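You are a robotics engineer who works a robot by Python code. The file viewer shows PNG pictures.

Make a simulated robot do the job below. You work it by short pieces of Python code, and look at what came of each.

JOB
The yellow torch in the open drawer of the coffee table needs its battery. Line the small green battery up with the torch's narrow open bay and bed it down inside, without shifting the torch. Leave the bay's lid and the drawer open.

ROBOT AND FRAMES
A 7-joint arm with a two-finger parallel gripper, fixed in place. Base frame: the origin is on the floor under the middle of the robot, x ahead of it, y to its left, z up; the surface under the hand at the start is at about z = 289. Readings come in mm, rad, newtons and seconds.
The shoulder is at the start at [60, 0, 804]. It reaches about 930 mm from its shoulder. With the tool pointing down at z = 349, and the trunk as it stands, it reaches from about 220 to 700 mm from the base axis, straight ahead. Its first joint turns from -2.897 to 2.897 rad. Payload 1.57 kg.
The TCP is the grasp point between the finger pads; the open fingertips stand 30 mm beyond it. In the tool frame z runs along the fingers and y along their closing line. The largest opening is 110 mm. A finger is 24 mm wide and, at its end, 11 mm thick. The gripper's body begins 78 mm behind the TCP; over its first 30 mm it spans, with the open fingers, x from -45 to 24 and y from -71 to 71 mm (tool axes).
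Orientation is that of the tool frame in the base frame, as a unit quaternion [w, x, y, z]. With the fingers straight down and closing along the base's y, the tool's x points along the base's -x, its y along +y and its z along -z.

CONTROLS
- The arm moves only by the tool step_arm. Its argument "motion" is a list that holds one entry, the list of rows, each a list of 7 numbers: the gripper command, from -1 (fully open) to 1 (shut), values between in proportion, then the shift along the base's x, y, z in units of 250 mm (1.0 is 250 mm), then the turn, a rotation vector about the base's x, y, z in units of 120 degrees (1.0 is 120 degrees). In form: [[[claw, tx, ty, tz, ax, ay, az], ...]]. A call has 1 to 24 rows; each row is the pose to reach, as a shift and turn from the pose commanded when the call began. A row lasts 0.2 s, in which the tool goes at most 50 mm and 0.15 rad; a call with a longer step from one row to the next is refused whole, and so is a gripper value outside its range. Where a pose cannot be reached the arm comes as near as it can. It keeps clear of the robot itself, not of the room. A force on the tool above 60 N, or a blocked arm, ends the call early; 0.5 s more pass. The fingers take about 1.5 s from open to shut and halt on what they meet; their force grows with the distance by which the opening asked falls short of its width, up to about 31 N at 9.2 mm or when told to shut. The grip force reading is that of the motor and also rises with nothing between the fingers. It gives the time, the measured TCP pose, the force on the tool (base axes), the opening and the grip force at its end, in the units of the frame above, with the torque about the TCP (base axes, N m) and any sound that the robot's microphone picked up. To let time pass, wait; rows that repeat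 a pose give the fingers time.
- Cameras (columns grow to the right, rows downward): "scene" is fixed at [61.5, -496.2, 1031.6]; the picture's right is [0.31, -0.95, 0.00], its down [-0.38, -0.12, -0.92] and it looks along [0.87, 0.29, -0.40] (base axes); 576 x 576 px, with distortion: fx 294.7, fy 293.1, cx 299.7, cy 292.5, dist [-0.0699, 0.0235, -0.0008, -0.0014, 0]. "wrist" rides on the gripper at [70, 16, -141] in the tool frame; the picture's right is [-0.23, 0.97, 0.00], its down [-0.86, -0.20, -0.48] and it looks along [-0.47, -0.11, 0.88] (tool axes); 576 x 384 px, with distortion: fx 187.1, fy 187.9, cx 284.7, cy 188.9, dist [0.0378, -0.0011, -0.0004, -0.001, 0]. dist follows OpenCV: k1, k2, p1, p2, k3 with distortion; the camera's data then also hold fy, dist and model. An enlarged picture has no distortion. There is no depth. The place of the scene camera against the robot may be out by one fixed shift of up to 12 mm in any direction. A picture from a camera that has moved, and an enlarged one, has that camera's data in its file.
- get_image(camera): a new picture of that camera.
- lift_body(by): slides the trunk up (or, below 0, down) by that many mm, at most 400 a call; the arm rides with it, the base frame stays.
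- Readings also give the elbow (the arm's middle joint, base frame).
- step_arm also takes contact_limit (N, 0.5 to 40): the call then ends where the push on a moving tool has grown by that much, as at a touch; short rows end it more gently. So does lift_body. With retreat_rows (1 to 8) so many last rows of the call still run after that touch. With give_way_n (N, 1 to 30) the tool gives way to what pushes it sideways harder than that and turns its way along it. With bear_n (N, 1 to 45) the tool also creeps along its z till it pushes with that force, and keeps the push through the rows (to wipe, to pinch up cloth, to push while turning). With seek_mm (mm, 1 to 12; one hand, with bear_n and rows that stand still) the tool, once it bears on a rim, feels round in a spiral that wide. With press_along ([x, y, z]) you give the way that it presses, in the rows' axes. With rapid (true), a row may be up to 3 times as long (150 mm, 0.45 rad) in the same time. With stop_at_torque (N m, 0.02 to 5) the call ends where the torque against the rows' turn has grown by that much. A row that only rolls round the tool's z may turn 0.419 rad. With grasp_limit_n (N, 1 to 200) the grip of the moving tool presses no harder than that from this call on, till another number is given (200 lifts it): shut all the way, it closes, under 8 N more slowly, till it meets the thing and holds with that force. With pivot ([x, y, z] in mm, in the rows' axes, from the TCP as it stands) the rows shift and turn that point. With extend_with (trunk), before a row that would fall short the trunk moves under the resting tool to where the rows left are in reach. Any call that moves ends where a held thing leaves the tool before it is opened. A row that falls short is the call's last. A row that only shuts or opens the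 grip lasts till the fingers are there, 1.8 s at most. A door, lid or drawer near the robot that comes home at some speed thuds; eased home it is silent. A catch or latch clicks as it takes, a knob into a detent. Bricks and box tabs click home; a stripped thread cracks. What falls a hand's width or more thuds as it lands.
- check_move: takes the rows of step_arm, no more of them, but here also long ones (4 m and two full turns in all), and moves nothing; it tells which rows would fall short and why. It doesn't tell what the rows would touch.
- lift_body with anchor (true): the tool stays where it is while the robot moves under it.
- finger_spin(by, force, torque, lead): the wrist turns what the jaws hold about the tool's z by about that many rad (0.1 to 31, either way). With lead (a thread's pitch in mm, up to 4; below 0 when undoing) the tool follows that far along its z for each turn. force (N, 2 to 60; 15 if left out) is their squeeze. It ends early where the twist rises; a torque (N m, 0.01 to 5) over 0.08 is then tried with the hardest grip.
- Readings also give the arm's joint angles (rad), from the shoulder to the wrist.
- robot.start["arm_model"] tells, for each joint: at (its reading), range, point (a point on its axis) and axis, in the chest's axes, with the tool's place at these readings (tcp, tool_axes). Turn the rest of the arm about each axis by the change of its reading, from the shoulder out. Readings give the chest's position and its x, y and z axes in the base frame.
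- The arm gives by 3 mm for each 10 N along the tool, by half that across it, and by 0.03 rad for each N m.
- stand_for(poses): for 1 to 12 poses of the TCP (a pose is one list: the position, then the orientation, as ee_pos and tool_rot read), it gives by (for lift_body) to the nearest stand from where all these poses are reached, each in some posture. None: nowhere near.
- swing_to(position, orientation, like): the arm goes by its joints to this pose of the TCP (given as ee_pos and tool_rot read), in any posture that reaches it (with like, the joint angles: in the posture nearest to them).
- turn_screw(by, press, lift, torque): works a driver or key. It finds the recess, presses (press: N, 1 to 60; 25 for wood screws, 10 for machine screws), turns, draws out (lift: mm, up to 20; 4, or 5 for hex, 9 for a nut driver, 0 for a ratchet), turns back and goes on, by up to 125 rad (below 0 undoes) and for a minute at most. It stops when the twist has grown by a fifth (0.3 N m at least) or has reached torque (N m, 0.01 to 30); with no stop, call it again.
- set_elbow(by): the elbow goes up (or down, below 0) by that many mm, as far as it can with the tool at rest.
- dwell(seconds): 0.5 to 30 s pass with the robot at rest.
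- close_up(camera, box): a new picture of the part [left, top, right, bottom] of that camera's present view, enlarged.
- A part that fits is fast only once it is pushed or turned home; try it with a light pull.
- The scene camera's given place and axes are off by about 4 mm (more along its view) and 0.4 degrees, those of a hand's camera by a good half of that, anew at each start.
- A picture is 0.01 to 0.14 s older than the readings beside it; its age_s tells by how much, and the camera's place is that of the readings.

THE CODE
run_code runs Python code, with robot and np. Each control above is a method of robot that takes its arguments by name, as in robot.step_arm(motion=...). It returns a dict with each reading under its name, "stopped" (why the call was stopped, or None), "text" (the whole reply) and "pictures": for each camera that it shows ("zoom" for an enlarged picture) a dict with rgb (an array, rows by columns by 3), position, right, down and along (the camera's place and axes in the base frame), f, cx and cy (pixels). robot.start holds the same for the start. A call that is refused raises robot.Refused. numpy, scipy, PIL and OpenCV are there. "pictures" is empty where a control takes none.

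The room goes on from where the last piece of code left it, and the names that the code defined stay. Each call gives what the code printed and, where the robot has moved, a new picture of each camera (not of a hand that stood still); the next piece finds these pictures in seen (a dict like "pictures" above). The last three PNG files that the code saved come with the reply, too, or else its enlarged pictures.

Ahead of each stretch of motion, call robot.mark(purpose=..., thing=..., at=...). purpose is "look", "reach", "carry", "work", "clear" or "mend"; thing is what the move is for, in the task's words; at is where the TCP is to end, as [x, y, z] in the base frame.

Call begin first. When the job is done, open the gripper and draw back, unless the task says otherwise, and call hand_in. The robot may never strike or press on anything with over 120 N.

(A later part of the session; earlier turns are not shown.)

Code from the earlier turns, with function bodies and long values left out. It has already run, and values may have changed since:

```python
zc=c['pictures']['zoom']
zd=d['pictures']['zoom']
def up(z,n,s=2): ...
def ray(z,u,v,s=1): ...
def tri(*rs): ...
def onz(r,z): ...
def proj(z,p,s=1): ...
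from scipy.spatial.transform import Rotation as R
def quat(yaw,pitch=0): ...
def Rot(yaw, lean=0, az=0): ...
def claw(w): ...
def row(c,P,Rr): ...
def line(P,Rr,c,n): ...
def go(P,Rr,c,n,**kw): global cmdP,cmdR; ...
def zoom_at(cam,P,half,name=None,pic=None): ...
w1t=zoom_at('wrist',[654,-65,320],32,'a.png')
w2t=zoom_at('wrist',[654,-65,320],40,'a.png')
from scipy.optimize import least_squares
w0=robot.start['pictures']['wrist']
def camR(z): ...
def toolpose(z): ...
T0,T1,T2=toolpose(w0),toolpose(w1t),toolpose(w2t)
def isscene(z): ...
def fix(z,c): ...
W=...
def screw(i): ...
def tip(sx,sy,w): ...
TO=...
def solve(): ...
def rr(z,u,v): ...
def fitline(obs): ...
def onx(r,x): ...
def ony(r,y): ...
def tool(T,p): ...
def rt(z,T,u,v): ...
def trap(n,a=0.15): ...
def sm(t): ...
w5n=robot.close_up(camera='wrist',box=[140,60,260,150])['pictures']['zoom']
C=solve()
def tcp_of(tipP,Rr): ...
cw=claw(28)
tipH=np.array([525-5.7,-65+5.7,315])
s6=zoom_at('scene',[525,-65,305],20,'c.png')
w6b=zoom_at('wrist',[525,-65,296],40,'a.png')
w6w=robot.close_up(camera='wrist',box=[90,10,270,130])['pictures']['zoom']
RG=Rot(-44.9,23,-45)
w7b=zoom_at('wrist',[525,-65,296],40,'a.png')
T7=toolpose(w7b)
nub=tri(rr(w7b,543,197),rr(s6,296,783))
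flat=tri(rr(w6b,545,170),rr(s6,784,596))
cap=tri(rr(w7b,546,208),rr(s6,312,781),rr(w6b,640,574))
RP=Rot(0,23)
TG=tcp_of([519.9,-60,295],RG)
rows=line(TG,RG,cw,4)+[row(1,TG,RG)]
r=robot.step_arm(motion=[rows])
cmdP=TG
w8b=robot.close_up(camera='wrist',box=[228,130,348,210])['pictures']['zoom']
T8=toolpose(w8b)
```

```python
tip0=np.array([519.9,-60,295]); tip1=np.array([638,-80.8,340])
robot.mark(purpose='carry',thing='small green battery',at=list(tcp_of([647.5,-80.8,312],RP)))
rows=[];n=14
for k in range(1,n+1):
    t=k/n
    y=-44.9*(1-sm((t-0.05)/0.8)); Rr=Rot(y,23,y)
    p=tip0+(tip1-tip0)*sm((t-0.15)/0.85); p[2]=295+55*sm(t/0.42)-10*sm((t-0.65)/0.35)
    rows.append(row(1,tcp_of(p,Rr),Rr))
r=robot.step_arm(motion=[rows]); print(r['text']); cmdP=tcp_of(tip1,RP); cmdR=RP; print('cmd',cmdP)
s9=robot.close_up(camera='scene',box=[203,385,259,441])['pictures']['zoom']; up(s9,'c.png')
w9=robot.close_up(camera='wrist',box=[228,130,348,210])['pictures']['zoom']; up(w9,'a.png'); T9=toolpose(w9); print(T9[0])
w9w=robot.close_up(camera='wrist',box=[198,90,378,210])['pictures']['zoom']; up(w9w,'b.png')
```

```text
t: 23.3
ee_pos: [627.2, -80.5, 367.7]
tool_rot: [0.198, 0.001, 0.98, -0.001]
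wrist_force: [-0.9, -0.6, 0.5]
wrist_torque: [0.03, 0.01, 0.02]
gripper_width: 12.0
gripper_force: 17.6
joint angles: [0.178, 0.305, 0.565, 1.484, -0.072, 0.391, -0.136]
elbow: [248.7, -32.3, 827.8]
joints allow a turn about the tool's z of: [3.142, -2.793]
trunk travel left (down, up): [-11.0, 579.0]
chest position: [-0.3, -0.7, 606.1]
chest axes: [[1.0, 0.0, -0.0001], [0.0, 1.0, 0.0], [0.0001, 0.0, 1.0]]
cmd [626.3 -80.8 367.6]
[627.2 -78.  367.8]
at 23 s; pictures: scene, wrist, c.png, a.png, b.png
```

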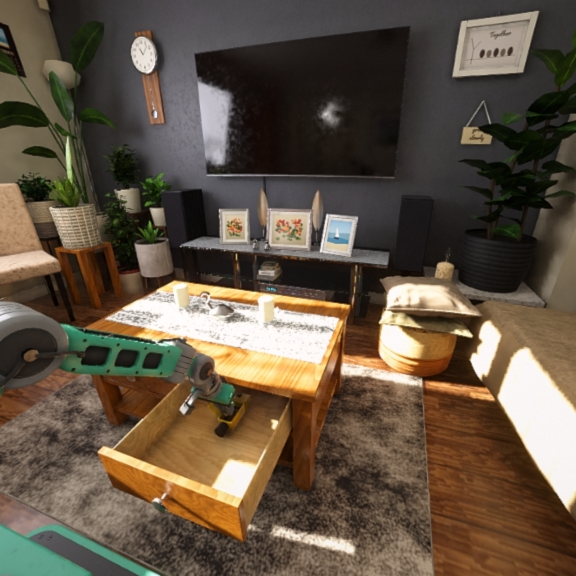

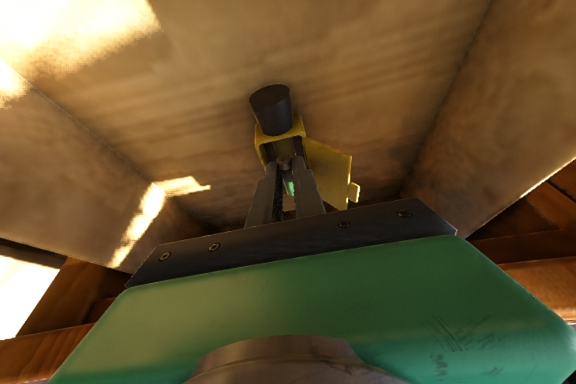

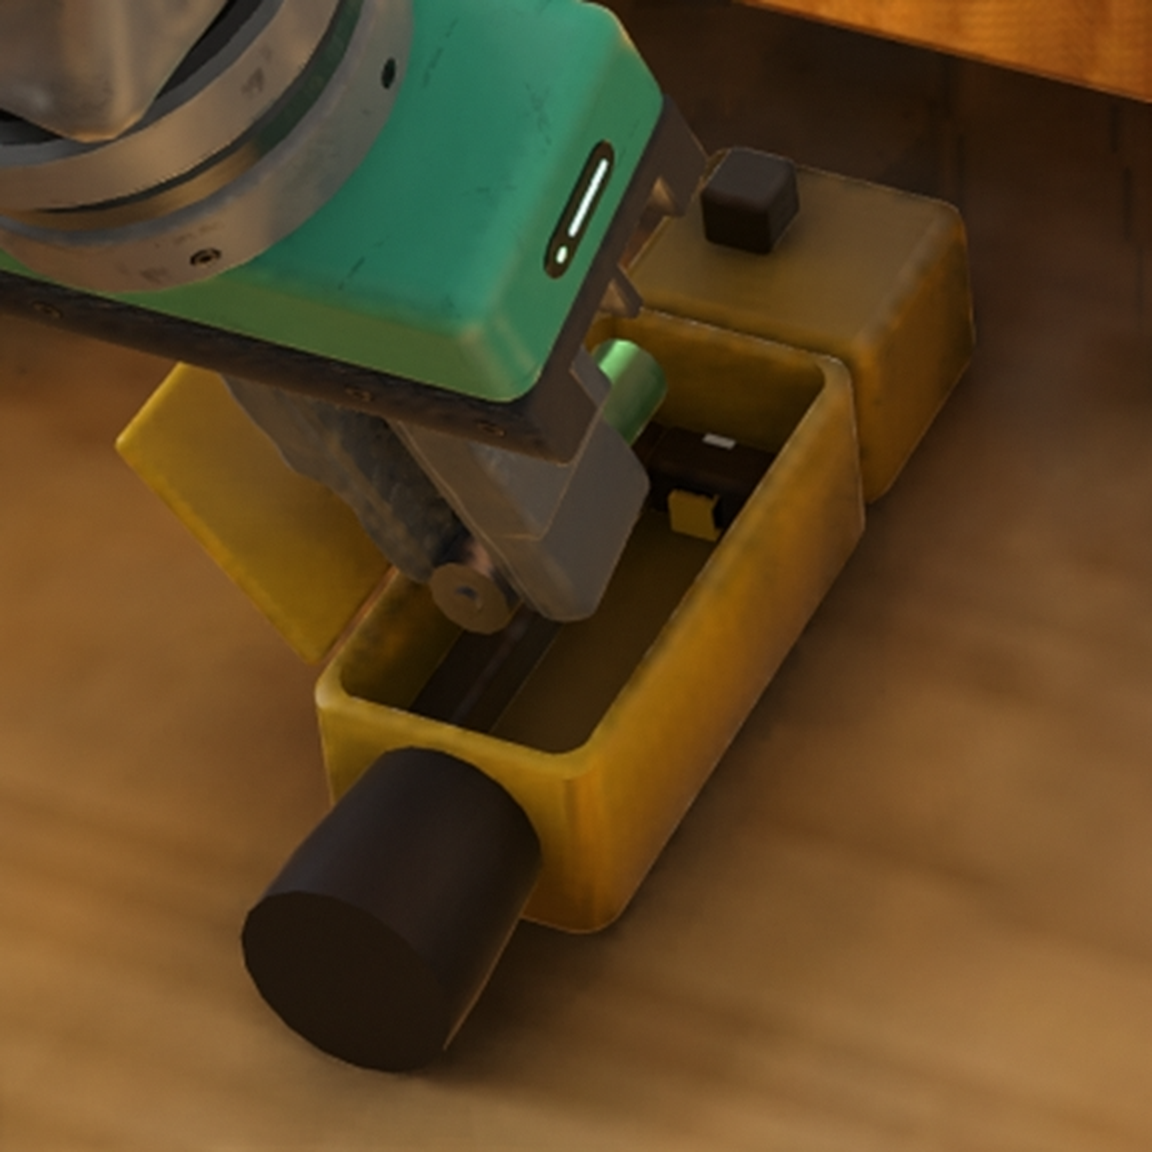

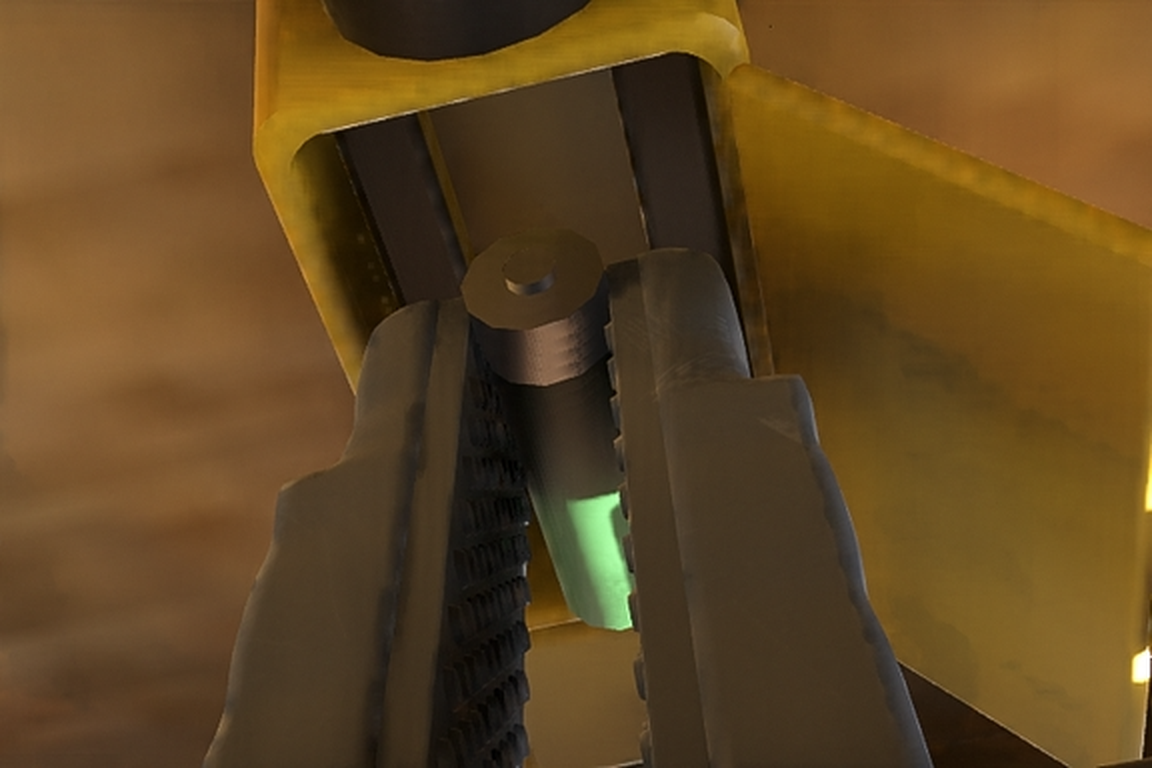

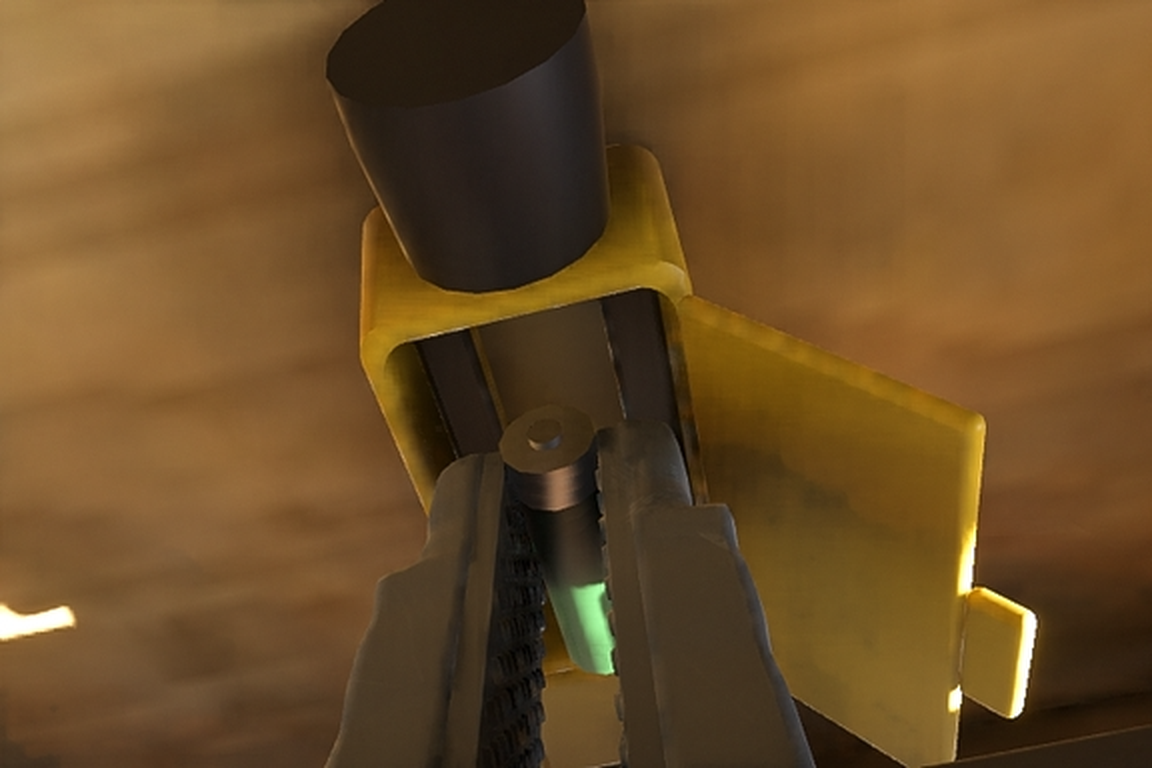

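```python
W['mark'].append((w6w,94,164)); W['cfar'].append((w6w,213,228)); W['cfarbot'].append((w6w,254,236)); W['cnear'].append((w6w,660,500)); W['plus'].append((w6w,683,523))
W['lidnt'].append((w9w,984,419)); W['tabn'].append((w9w,1034,616)); W['tabf'].append((w9w,1020,715)); W['head'].append((w9w,456,40))
W['nub9']=[(w9,528,267),(s9,466,599)]
W['cap9']=[(w9,533,279),(s9,472,597)]
W['top9']=[(w9,618,629),(s9,622,340)]
W['cfar'][1]=(zd,480,508)
def key(z): return tuple(np.round(z['position'],1))
def solve2(show=None):
    names=[k for k in W if not k.startswith('top')]
    keys=sorted({key(z) for k in names for z,_,_ in W[k] if not isscene(z)}); nk=len(keys)
    Tk={id(T0):key(w0),id(T1):key(w1t),id(T2):key(w2t)}
    o=18+6*nk
    x0=np.r_[C,[24,46,25,-87,11.6,0.8],np.zeros(6*nk),np.concatenate([tri(*[rr(z,u,v) for z,u,v in W[k]])[0] for k in names])]
    def sig(z,p): return np.hypot(1.5,0.25*2*z['f']/np.linalg.norm(p-z['position']))
    def cam(z,x):
        q=fix(z,x[:12])
        if not isscene(z):
            j=keys.index(key(z)); e=x[18+6*j:24+6*j]; M=R.from_rotvec(e[3:]/1000)
            q.update(position=q['position']+e[:3],right=M.apply(q['right']),down=M.apply(q['down']),along=M.apply(q['along']))
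        return q
    def res(x):
        c=x[:12];t=x[12:18];r=list(c/np.array([2.5,2.5,2.5,4,4,4,8,8,8,7,7,7]))+list(x[18:o]/np.tile([1.1,1.1,1.1,2,2,2],nk))
        cache={};c2={}
        for j,k in enumerate(names):
            p=x[o+3*j:o+3+3*j]
            for z,u,v in W[k]:
                if id(z) not in cache: cache[id(z)]=cam(z,x)
                r+=list((np.array(proj(cache[id(z)],p,2))-(u,v))/sig(z,p)/(2.5 if 'sun' in k else 1))
        for z,T,fn,uv in TO:
            p=T[0]+T[1]@fn(t)
            if isscene(z):
                j=keys.index(Tk[id(T)]); e=x[18+6*j:24+6*j]; c0=np.array(Tk[id(T)]); p=c0+e[:3]+(p-c0)+np.cross(e[3:]/1000,p-c0)
            if id(z) not in c2: c2[id(z)]=fix(z,c)
            r+=list((np.array(proj(c2[id(z)],p,2))-uv)/sig(z,p))
        return np.array(r)
    s=least_squares(res,x0,loss='soft_l1',max_nfev=25)
    print('rms',np.sqrt(np.mean(s.fun**2)),'max',abs(s.fun).max()); print(s.x[:12])
    for j,k in enumerate(keys): print(np.array(k),s.x[18+6*j:24+6*j])
    P={k:s.x[o+3*j:o+3+3*j] for j,k in enumerate(names)}
    for k in P: print(k,P[k])
    return (lambda z:cam(z,s.x)),P,s.x[:12]
CAM,PW,C2=solve2()
def r2_(z,u,v): return ray(CAM(z),u,v,2)
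zt=PW['plus'][2]
print('cradle',[onz(r2_(w9,*p),zt) for p in ((335,134),(402,305),(418,115),(466,268),(611,70),(648,248),(697,58),(733,290))])
print('rim',[onz(r2_(w9,*p),324.5) for p in ((256,160),(355,392),(748,62),(773,372),(292,172),(500,91))])
print('far end top',ony(r2_(s9,622,340),PW['nub9'][1]),onz(r2_(w9,618,629),PW['nub9'][2]+7))
print('low corners',[onz(r2_(w9,*p),PW['nub9'][2]-5.5) for p in ((462,298),(610,267))])
```

```text
rms 0.5028382082776578 max 4.344690424753661
[ 0.5 -1.7  0.2  0.2 -0.3 -0.4  5.2 -4.1  9.3 -4.8  0.1 -1.1]
[ 433.3 -116.2  771.3] [ 0.  -0.1 -0.2  1.  -0.4 -0.4]
[493.6  24.9 769.9] [ 0.3  0.1  0.3 -0.3 -0.2 -0.3]
[494.2  24.6 571.3] [-0.5  0.   0.2 -0.4 -0.1  0. ]
[507.3 -61.9 470.4] [-0.5 -1.7  0.1 -0.7  0.5 -0.3]
[ 561.2 -125.2  485.7] [ 0.8  0.6  0.1  0.4 -0.3  0. ]
[ 563.4 -125.6  462.7] [-0.1  0.6 -0.8 -0.  -0.4  0.2]
bnear [550.1   9.7 295. ]
lidnt [612.5 -26.7 365.3]
lidft [697.5 -27.2 365.5]
mark [692.3 -80.6 306.5]
cfar [681.9 -80.6 302.8]
cnear [626.7 -80.6 302.3]
tabn [643.1 -20.3 372.8]
tabf [666.5 -20.5 373.3]
head [580.2 -80.4 306.9]
fro [ 357.9 -276.   416.3]
fri [ 374.4 -275.6  415.9]
flR [ 383.8 -260.1  289.7]
flL [382.6  91.3 284.5]
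sun1 [ 410.2 -142.2  289.4]
sun2 [ 524.6 -144.   288.5]
plus [622.  -80.4 306. ]
cfarbot [682.2 -80.6 295.3]
nub9 [620.8 -80.1 341.9]
cap9 [622.6 -80.  341.1]
cradle [array([ 627. , -100.5,  306. ]), array([ 653.6, -100.3,  306. ]), array([627., -91., 306.]), array([650.1, -91.4, 306. ]), array([627. , -69.3, 306. ]), array([653.2, -69.6, 306. ]), array([628. , -59.9, 306. ]), array([663. , -60.5, 306. ])]
rim [array([ 614.3, -105. ,  324.5]), array([ 648.3, -105.1,  324.5]), array([616.1, -55.8, 324.5]), array([659.3, -58.2, 324.5]), array([ 616.7, -102.1,  324.5]), array([612.9, -79.8, 324.5])]
far end top [669.2 -80.1 349.8] [669.6 -81.1 348.9]
low corners [array([627.2, -87.9, 336.4]), array([627.4, -72.9, 336.4])]
at 23 s; pictures: none, as the robot has not moved
```

```python
P0=cmdP.copy(); tgt=P0+[8.7,-0.1,-27]
robot.mark(purpose='carry',thing='small green battery',at=list(tgt))
rows=[row(1,P0+d,RP) for d in ([3,0,-4],[5.5,0,-8],[7.3,-0.1,-12.5],[8.3,-0.1,-17],[8.7,-0.1,-21.5],[8.7,-0.1,-25],[8.7,-0.1,-27])]
r=robot.step_arm(motion=[rows],contact_limit=3); print(r['text'],r['stopped']); cmdP=tgt; print('cmd',cmdP)
s10=robot.close_up(camera='scene',box=[203,385,259,441])['pictures']['zoom']; up(s10,'c.png')
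w10=robot.close_up(camera='wrist',box=[228,130,348,210])['pictures']['zoom']; up(w10,'a.png'); print(toolpose(w10)[0])
w10w=robot.close_up(camera='wrist',box=[208,100,388,220])['pictures']['zoom']; up(w10w,'b.png')
```

```text
t: 25.1
ee_pos: [634.6, -81.3, 340.2]
tool_rot: [0.2, 0.0, 0.98, -0.001]
wrist_force: [-0.4, 0.0, 0.2]
wrist_torque: [0.02, 0.04, -0.02]
gripper_width: 12.0
gripper_force: 17.4
joint angles: [0.176, 0.384, 0.578, 1.433, -0.07, 0.353, -0.14]
elbow: [265.1, -38.1, 812.3]
joints allow a turn about the tool's z of: [3.142, -2.793]
trunk travel left (down, up): [-11.0, 579.0]
chest position: [-0.4, -0.7, 606.1]
chest axes: [[1.0, 0.0, -0.0001], [0.0, 1.0, 0.0], [0.0001, 0.0, 1.0]] None
cmd [635.  -80.9 340.6]
[635.2 -80.7 339.6]
at 25 s; pictures: scene, wrist, c.png, a.png, b.png
```

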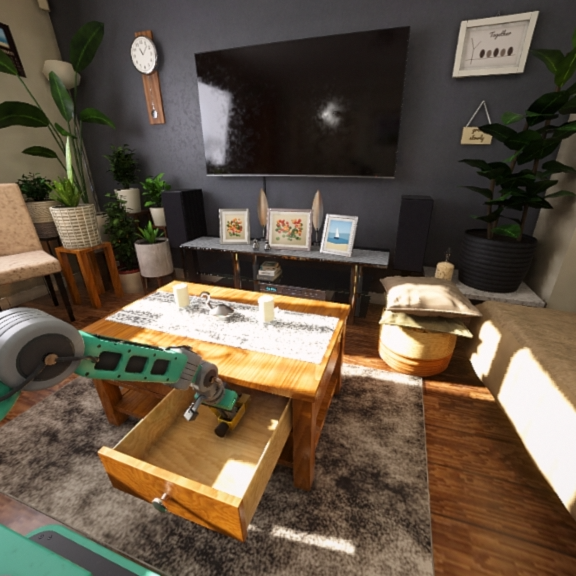

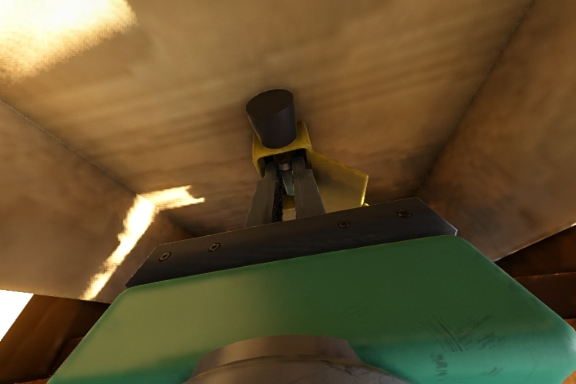

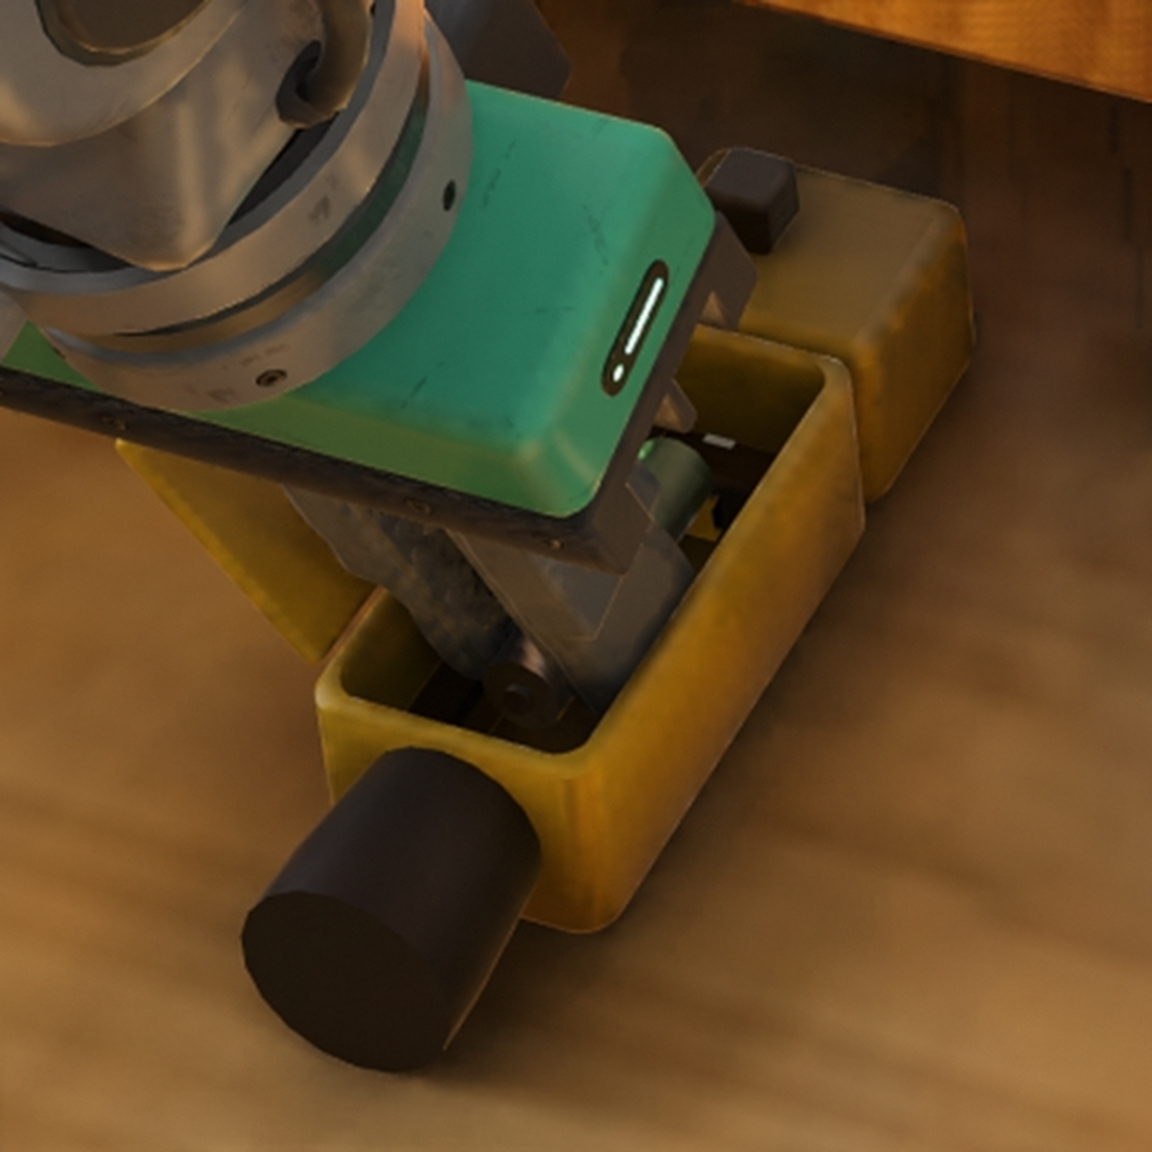

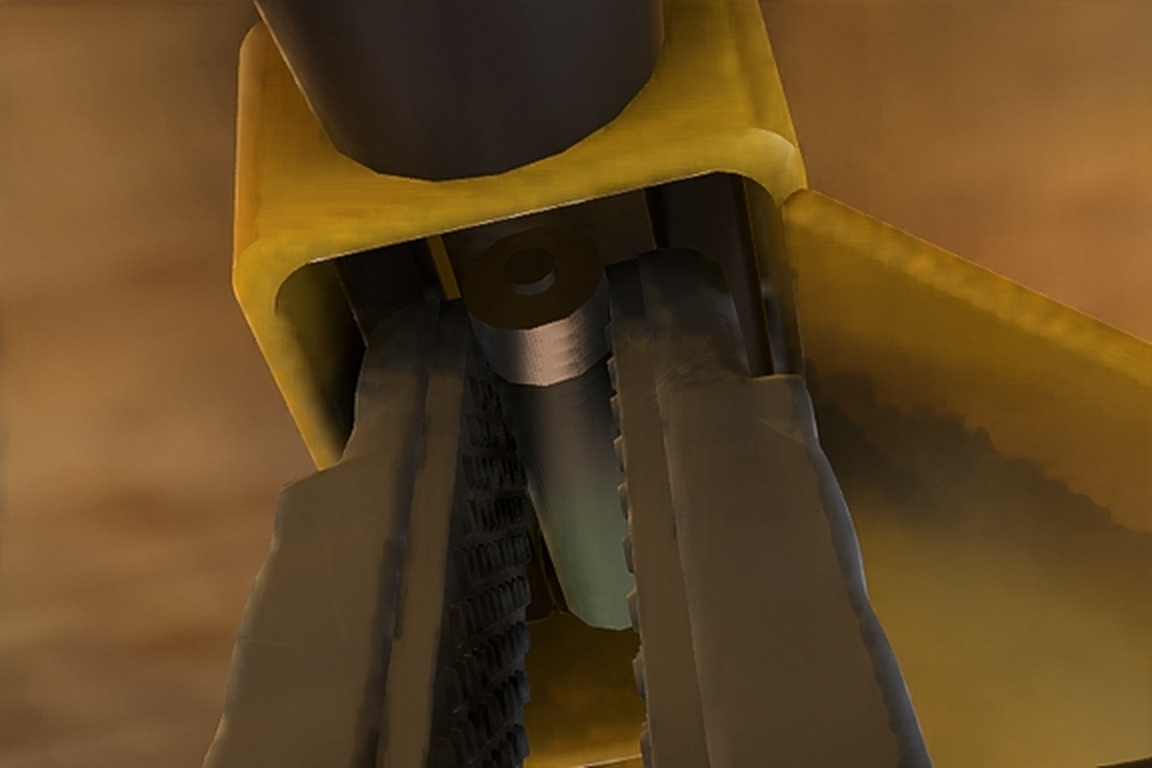

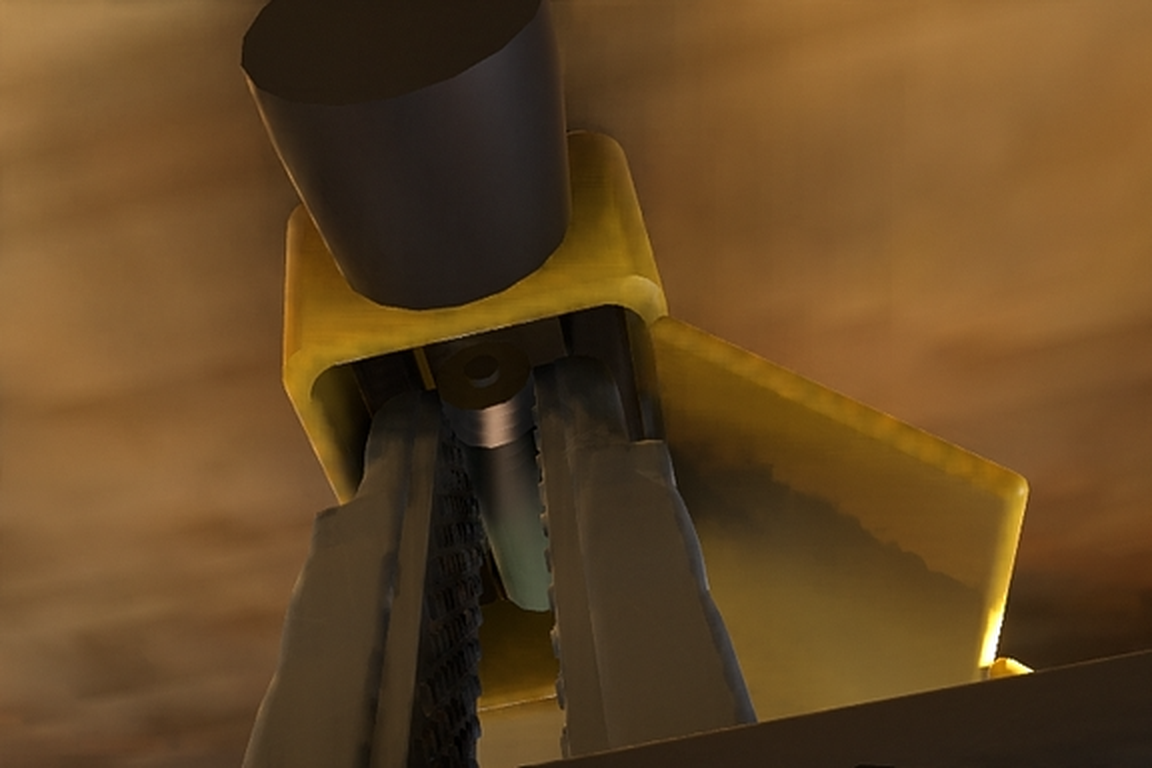

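```python
W['lidnt'].append((w10w,1027,481)); W['head'].append((w10w,394,22))
W['hinge']=[(w9,747,65),(w10,806,190),(zc,315,665),(w5n,359,660)]
W['nub10']=[(w10,528,267),(s10,515,694)]
W['cap10']=[(w10,533,279),(s10,521,691)]
del W['hinge']
CAM,PW,C2=solve2()
zt=306.3
print('cradle',[onz(r2_(w10,*p),zt) for p in ((334,259),(366,343),(427,240),(446,297),(645,191),(657,246),(745,180),(773,372))])
print('rim',[onz(r2_(w10,*p),324.5) for p in ((233,285),(318,468),(806,188),(274,312),(520,213))])
print('far end top',ony(r2_(s10,665,438),PW['nub10'][1]),onz(r2_(w10,618,629),PW['nub10'][2]+7))
```

```text
rms 0.5212412592675874 max 4.18798005581247
[ 0.6 -1.7  0.1 -0.2 -0.  -0.6  4.8 -4.4  9.5 -4.6  0.1 -1. ]
[ 433.3 -116.2  771.3] [ 0.  -0.1 -0.2  1.1 -0.3 -0.4]
[493.6  24.9 769.9] [ 0.3  0.1  0.3 -0.2 -0.1 -0.2]
[494.2  24.6 571.3] [-0.4  0.1  0.1 -0.2 -0.1  0.1]
[507.3 -61.9 470.4] [-0.3 -1.6 -0.  -0.7  0.5 -0.3]
[515.5 -64.4 442.3] [-0.6 -0.4  0.4 -0.2 -0.2 -0.1]
[ 561.2 -125.2  485.7] [ 0.9  0.7  0.1  0.4 -0.3  0.1]
[ 563.4 -125.6  462.7] [ 0.   0.7 -1.  -0.  -0.4  0.1]
bnear [550.3   9.9 294.8]
lidnt [612.6 -26.5 365.2]
lidft [697.9 -27.  365.2]
mark [692.6 -80.4 306.2]
cfar [682.2 -80.4 302.6]
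cnear [626.8 -80.4 302.2]
tabn [643.3 -20.1 372.6]
tabf [666.7 -20.3 373.2]
head [580.4 -80.3 306.9]
fro [ 357.9 -276.   416.1]
fri [ 374.4 -275.7  415.7]
flR [ 383.9 -260.2  289.4]
flL [382.6  91.5 284.3]
sun1 [ 410.3 -142.1  289.1]
sun2 [ 524.7 -143.9  288.2]
plus [622.2 -80.2 305.9]
cfarbot [682.6 -80.4 295. ]
nub9 [620.9 -80.  341.7]
cap9 [622.7 -79.9 341. ]
nub10 [628.1 -81.3 314.9]
cap10 [629.9 -81.2 314.2]
cradle [array([ 628.8, -100.4,  306.3]), array([ 640.6, -100.6,  306.3]), array([629. , -91. , 306.3]), array([636.8, -91.1, 306.3]), array([629. , -69.2, 306.3]), array([636.2, -69.2, 306.3]), array([630.4, -59.6, 306.3]), array([657.4, -59.9, 306.3])]
rim [array([ 613.9, -105. ,  324.5]), array([ 638.3, -105.2,  324.5]), array([617.1, -55.6, 324.5]), array([ 617.8, -102.7,  324.5]), array([613. , -79.5, 324.5])]
far end top [676.1 -81.3 322.7] [676.5 -82.3 321.9]
at 25 s; pictures: none, as the robot has not moved
```

```python
P0=cmdP.copy(); tgt=P0+[1.5,0.9,-2.4]
robot.mark(purpose='carry',thing='small green battery',at=list(tgt))
rows=[row(1,P0+d,RP) for d in ([1.2,0.7,-1.2],[1.5,0.9,-2.4])]
r=robot.step_arm(motion=[rows],contact_limit=2.5); print(r['text'],r['stopped']); cmdP=tgt; print('cmd',cmdP)
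s11=robot.close_up(camera='scene',box=[203,385,259,441])['pictures']['zoom']; up(s11,'c.png')
w11=robot.close_up(camera='wrist',box=[228,130,348,210])['pictures']['zoom']; up(w11,'a.png'); print(toolpose(w11)[0])
```

```text
t: 25.9
ee_pos: [635.4, -78.4, 337.1]
tool_rot: [0.2, 0.0, 0.98, -0.001]
wrist_force: [0.0, 0.4, -0.3]
wrist_torque: [-0.01, 0.06, 0.01]
gripper_width: 12.0
gripper_force: 17.7
joint angles: [0.173, 0.391, 0.578, 1.428, -0.07, 0.349, -0.136]
elbow: [267.8, -38.0, 807.1]
joints allow a turn about the tool's z of: [3.142, -2.793]
trunk travel left (down, up): [-11.0, 579.0]
chest position: [-0.4, -0.7, 606.2]
chest axes: [[1.0, 0.0, 0.0], [0.0, 1.0, 0.0], [0.0, 0.0, 1.0]] None
cmd [636.5 -80.  338.2]
[636.2 -79.  336.7]
at 26 s; pictures: scene, wrist, c.png, a.png
```

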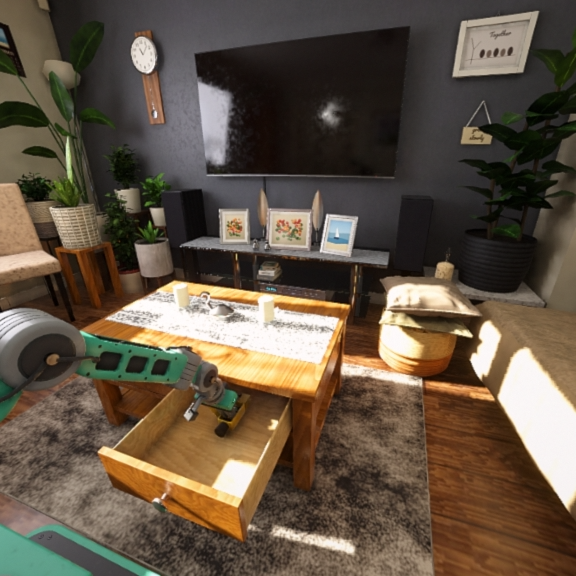

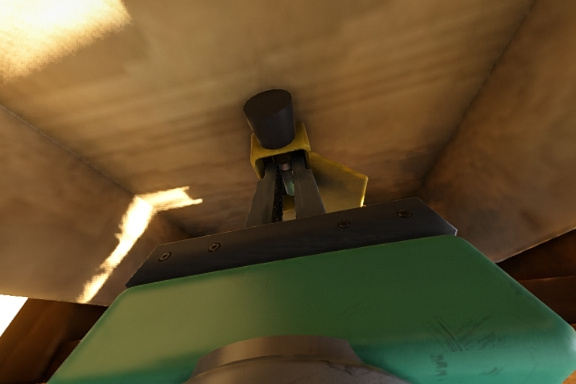

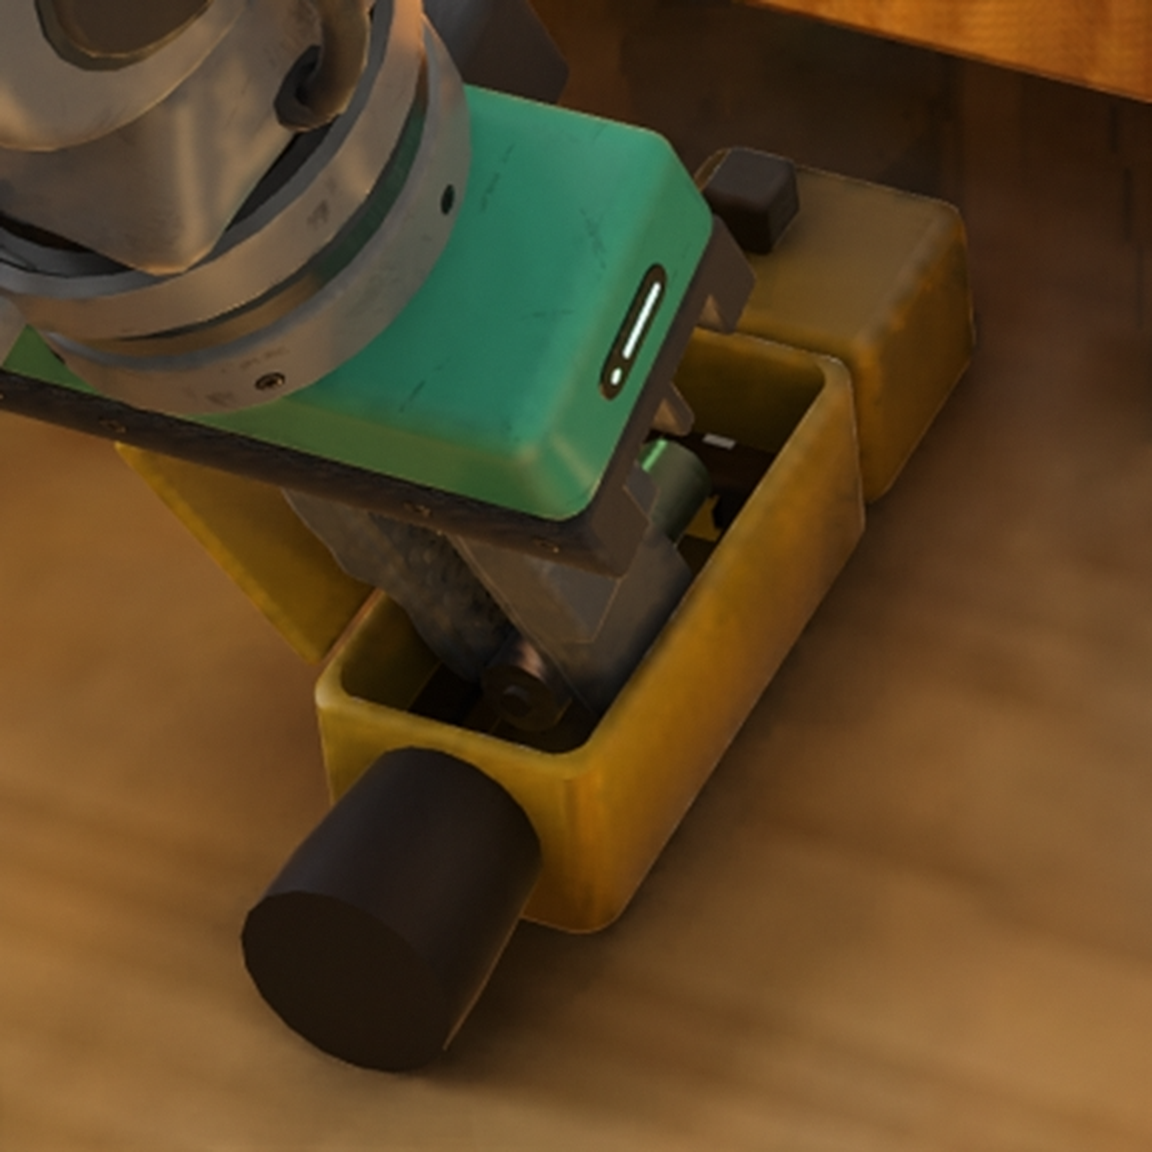

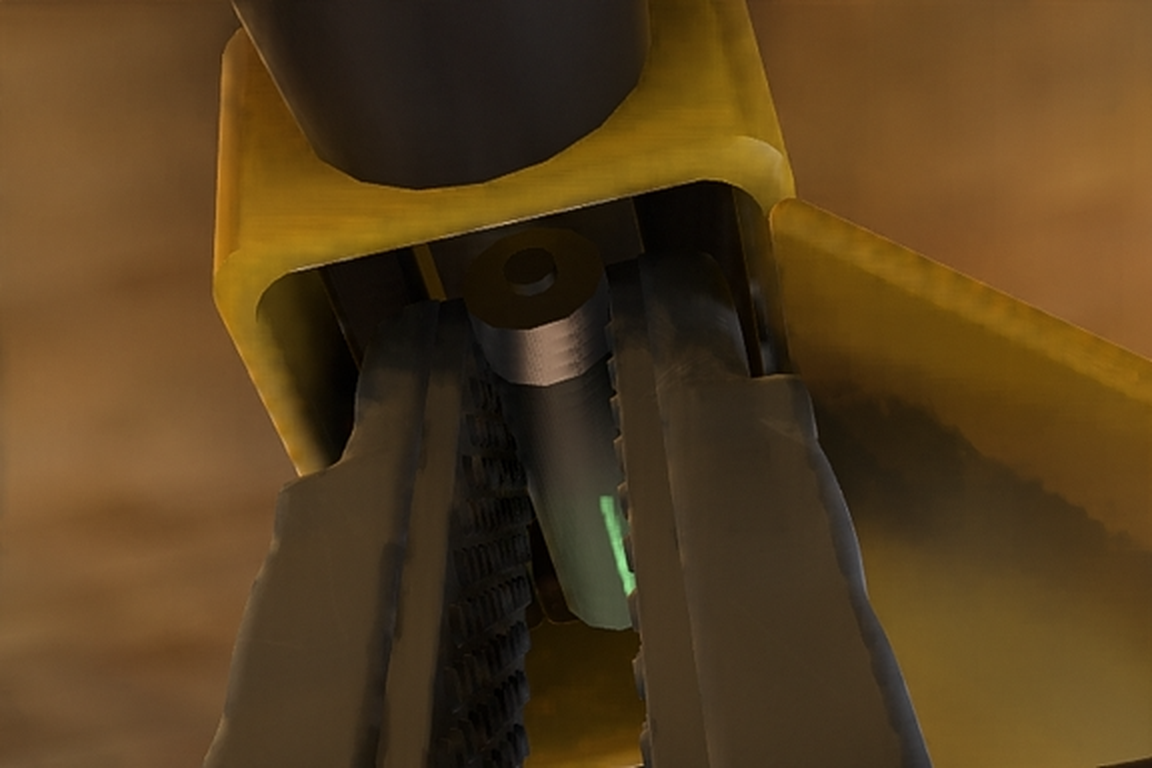

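```python
robot.mark(purpose='clear',thing='small green battery',at=list(cmdP))
co=claw(16.3)
r=robot.step_arm(motion=[[row(co,cmdP,RP)]]); print(r['text'],r['stopped'])
s12=robot.close_up(camera='scene',box=[203,385,259,441])['pictures']['zoom']; up(s12,'c.png')
w12=robot.close_up(camera='wrist',box=[228,130,348,210])['pictures']['zoom']
def bright(z,n,g=0.55): q=dict(z); q['rgb']=(255*(z['rgb']/255.)**g).astype(np.uint8); up(q,n)
bright(w12,'a.png')
```

```text
t: 26.7
ee_pos: [635.9, -78.4, 336.9]
tool_rot: [0.2, 0.0, 0.98, -0.001]
wrist_force: [-0.1, 0.6, 0.7]
mean force: [0.09, 0.09, 0.0]
wrist_torque: [0.0, 0.04, -0.01]
gripper_width: 16.1
gripper_force: 0.1
joint angles: [0.173, 0.393, 0.578, 1.426, -0.07, 0.349, -0.136]
elbow: [266.0, -37.0, 809.4]
joints allow a turn about the tool's z of: [3.142, -2.793]
trunk travel left (down, up): [-11.0, 579.0]
chest position: [-0.4, -0.7, 606.2]
chest axes: [[1.0, 0.0, 0.0], [0.0, 1.0, 0.0], [0.0, 0.0, 1.0]] None
at 27 s; pictures: scene, wrist, c.png, a.png
```

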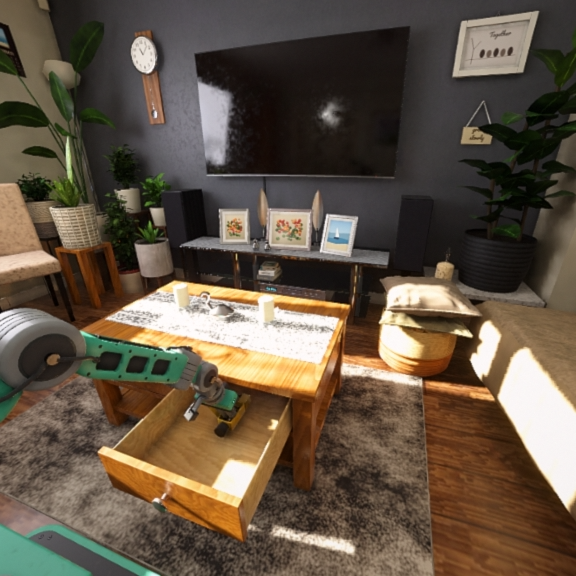

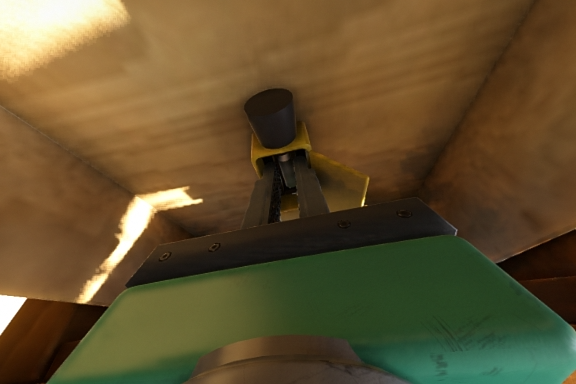

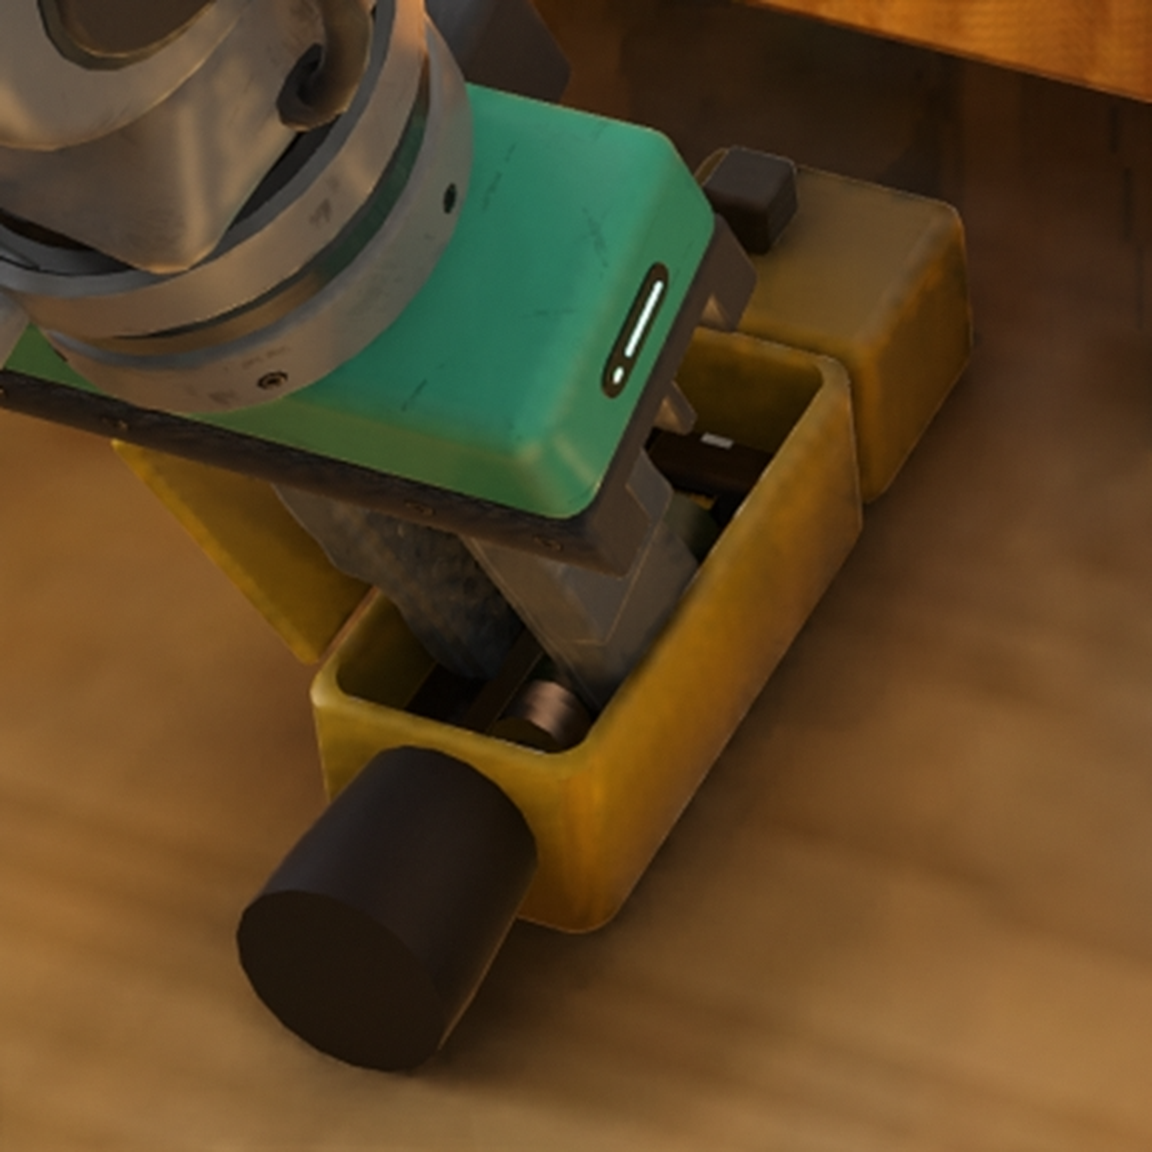

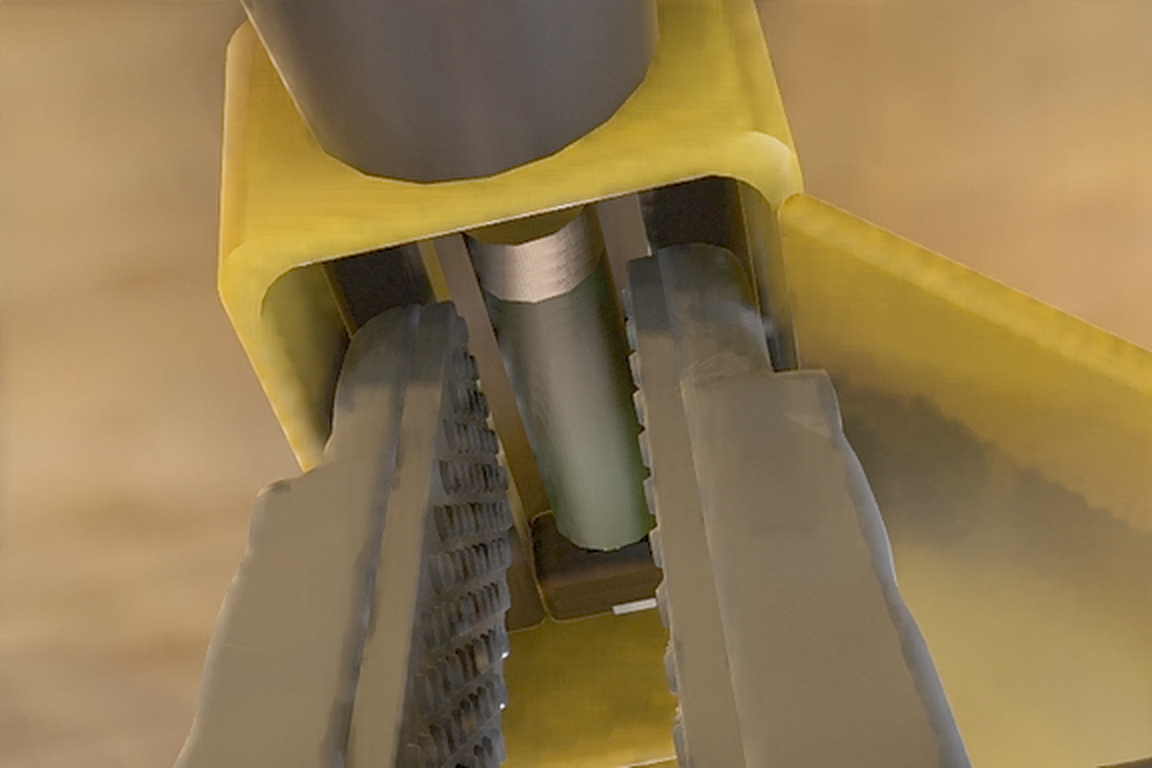

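```python
P0=cmdP.copy(); tgt=P0+[-12,-0.5,36]
robot.mark(purpose='clear',thing='yellow torch',at=list(tgt))
cn=claw(12.8)
rows=[row(cn,P0+d,RP) for d in ([0,-0.4,0.3],[-0.2,-0.5,1],[-0.8,-0.5,3],[-2,-0.5,7],[-4,-0.5,13],[-6.5,-0.5,20],[-9.2,-0.5,28],[-12,-0.5,36])]
r=robot.step_arm(motion=[rows]); print(r['text'],r['stopped']); cmdP=tgt
s13=robot.close_up(camera='scene',box=[203,385,259,441])['pictures']['zoom']; bright(s13,'c.png',0.65)
w13=robot.close_up(camera='wrist',box=[228,120,348,200])['pictures']['zoom']; bright(w13,'a.png',0.65)
```

```text
t: 28.8
ee_pos: [624.2, -80.4, 373.8]
tool_rot: [0.2, 0.0, 0.98, -0.002]
wrist_force: [-0.3, -0.2, 0.4]
wrist_torque: [-0.01, -0.01, -0.03]
gripper_width: 12.9
gripper_force: 0.1
joint angles: [0.18, 0.284, 0.564, 1.497, -0.073, 0.396, -0.138]
elbow: [246.0, -31.7, 828.6]
joints allow a turn about the tool's z of: [3.142, -2.793]
trunk travel left (down, up): [-11.0, 579.0]
chest position: [-0.4, -0.7, 606.1]
chest axes: [[1.0, 0.0, 0.0], [0.0, 1.0, 0.0], [0.0, 0.0, 1.0]] None
at 29 s; pictures: scene, wrist, c.png, a.png
```

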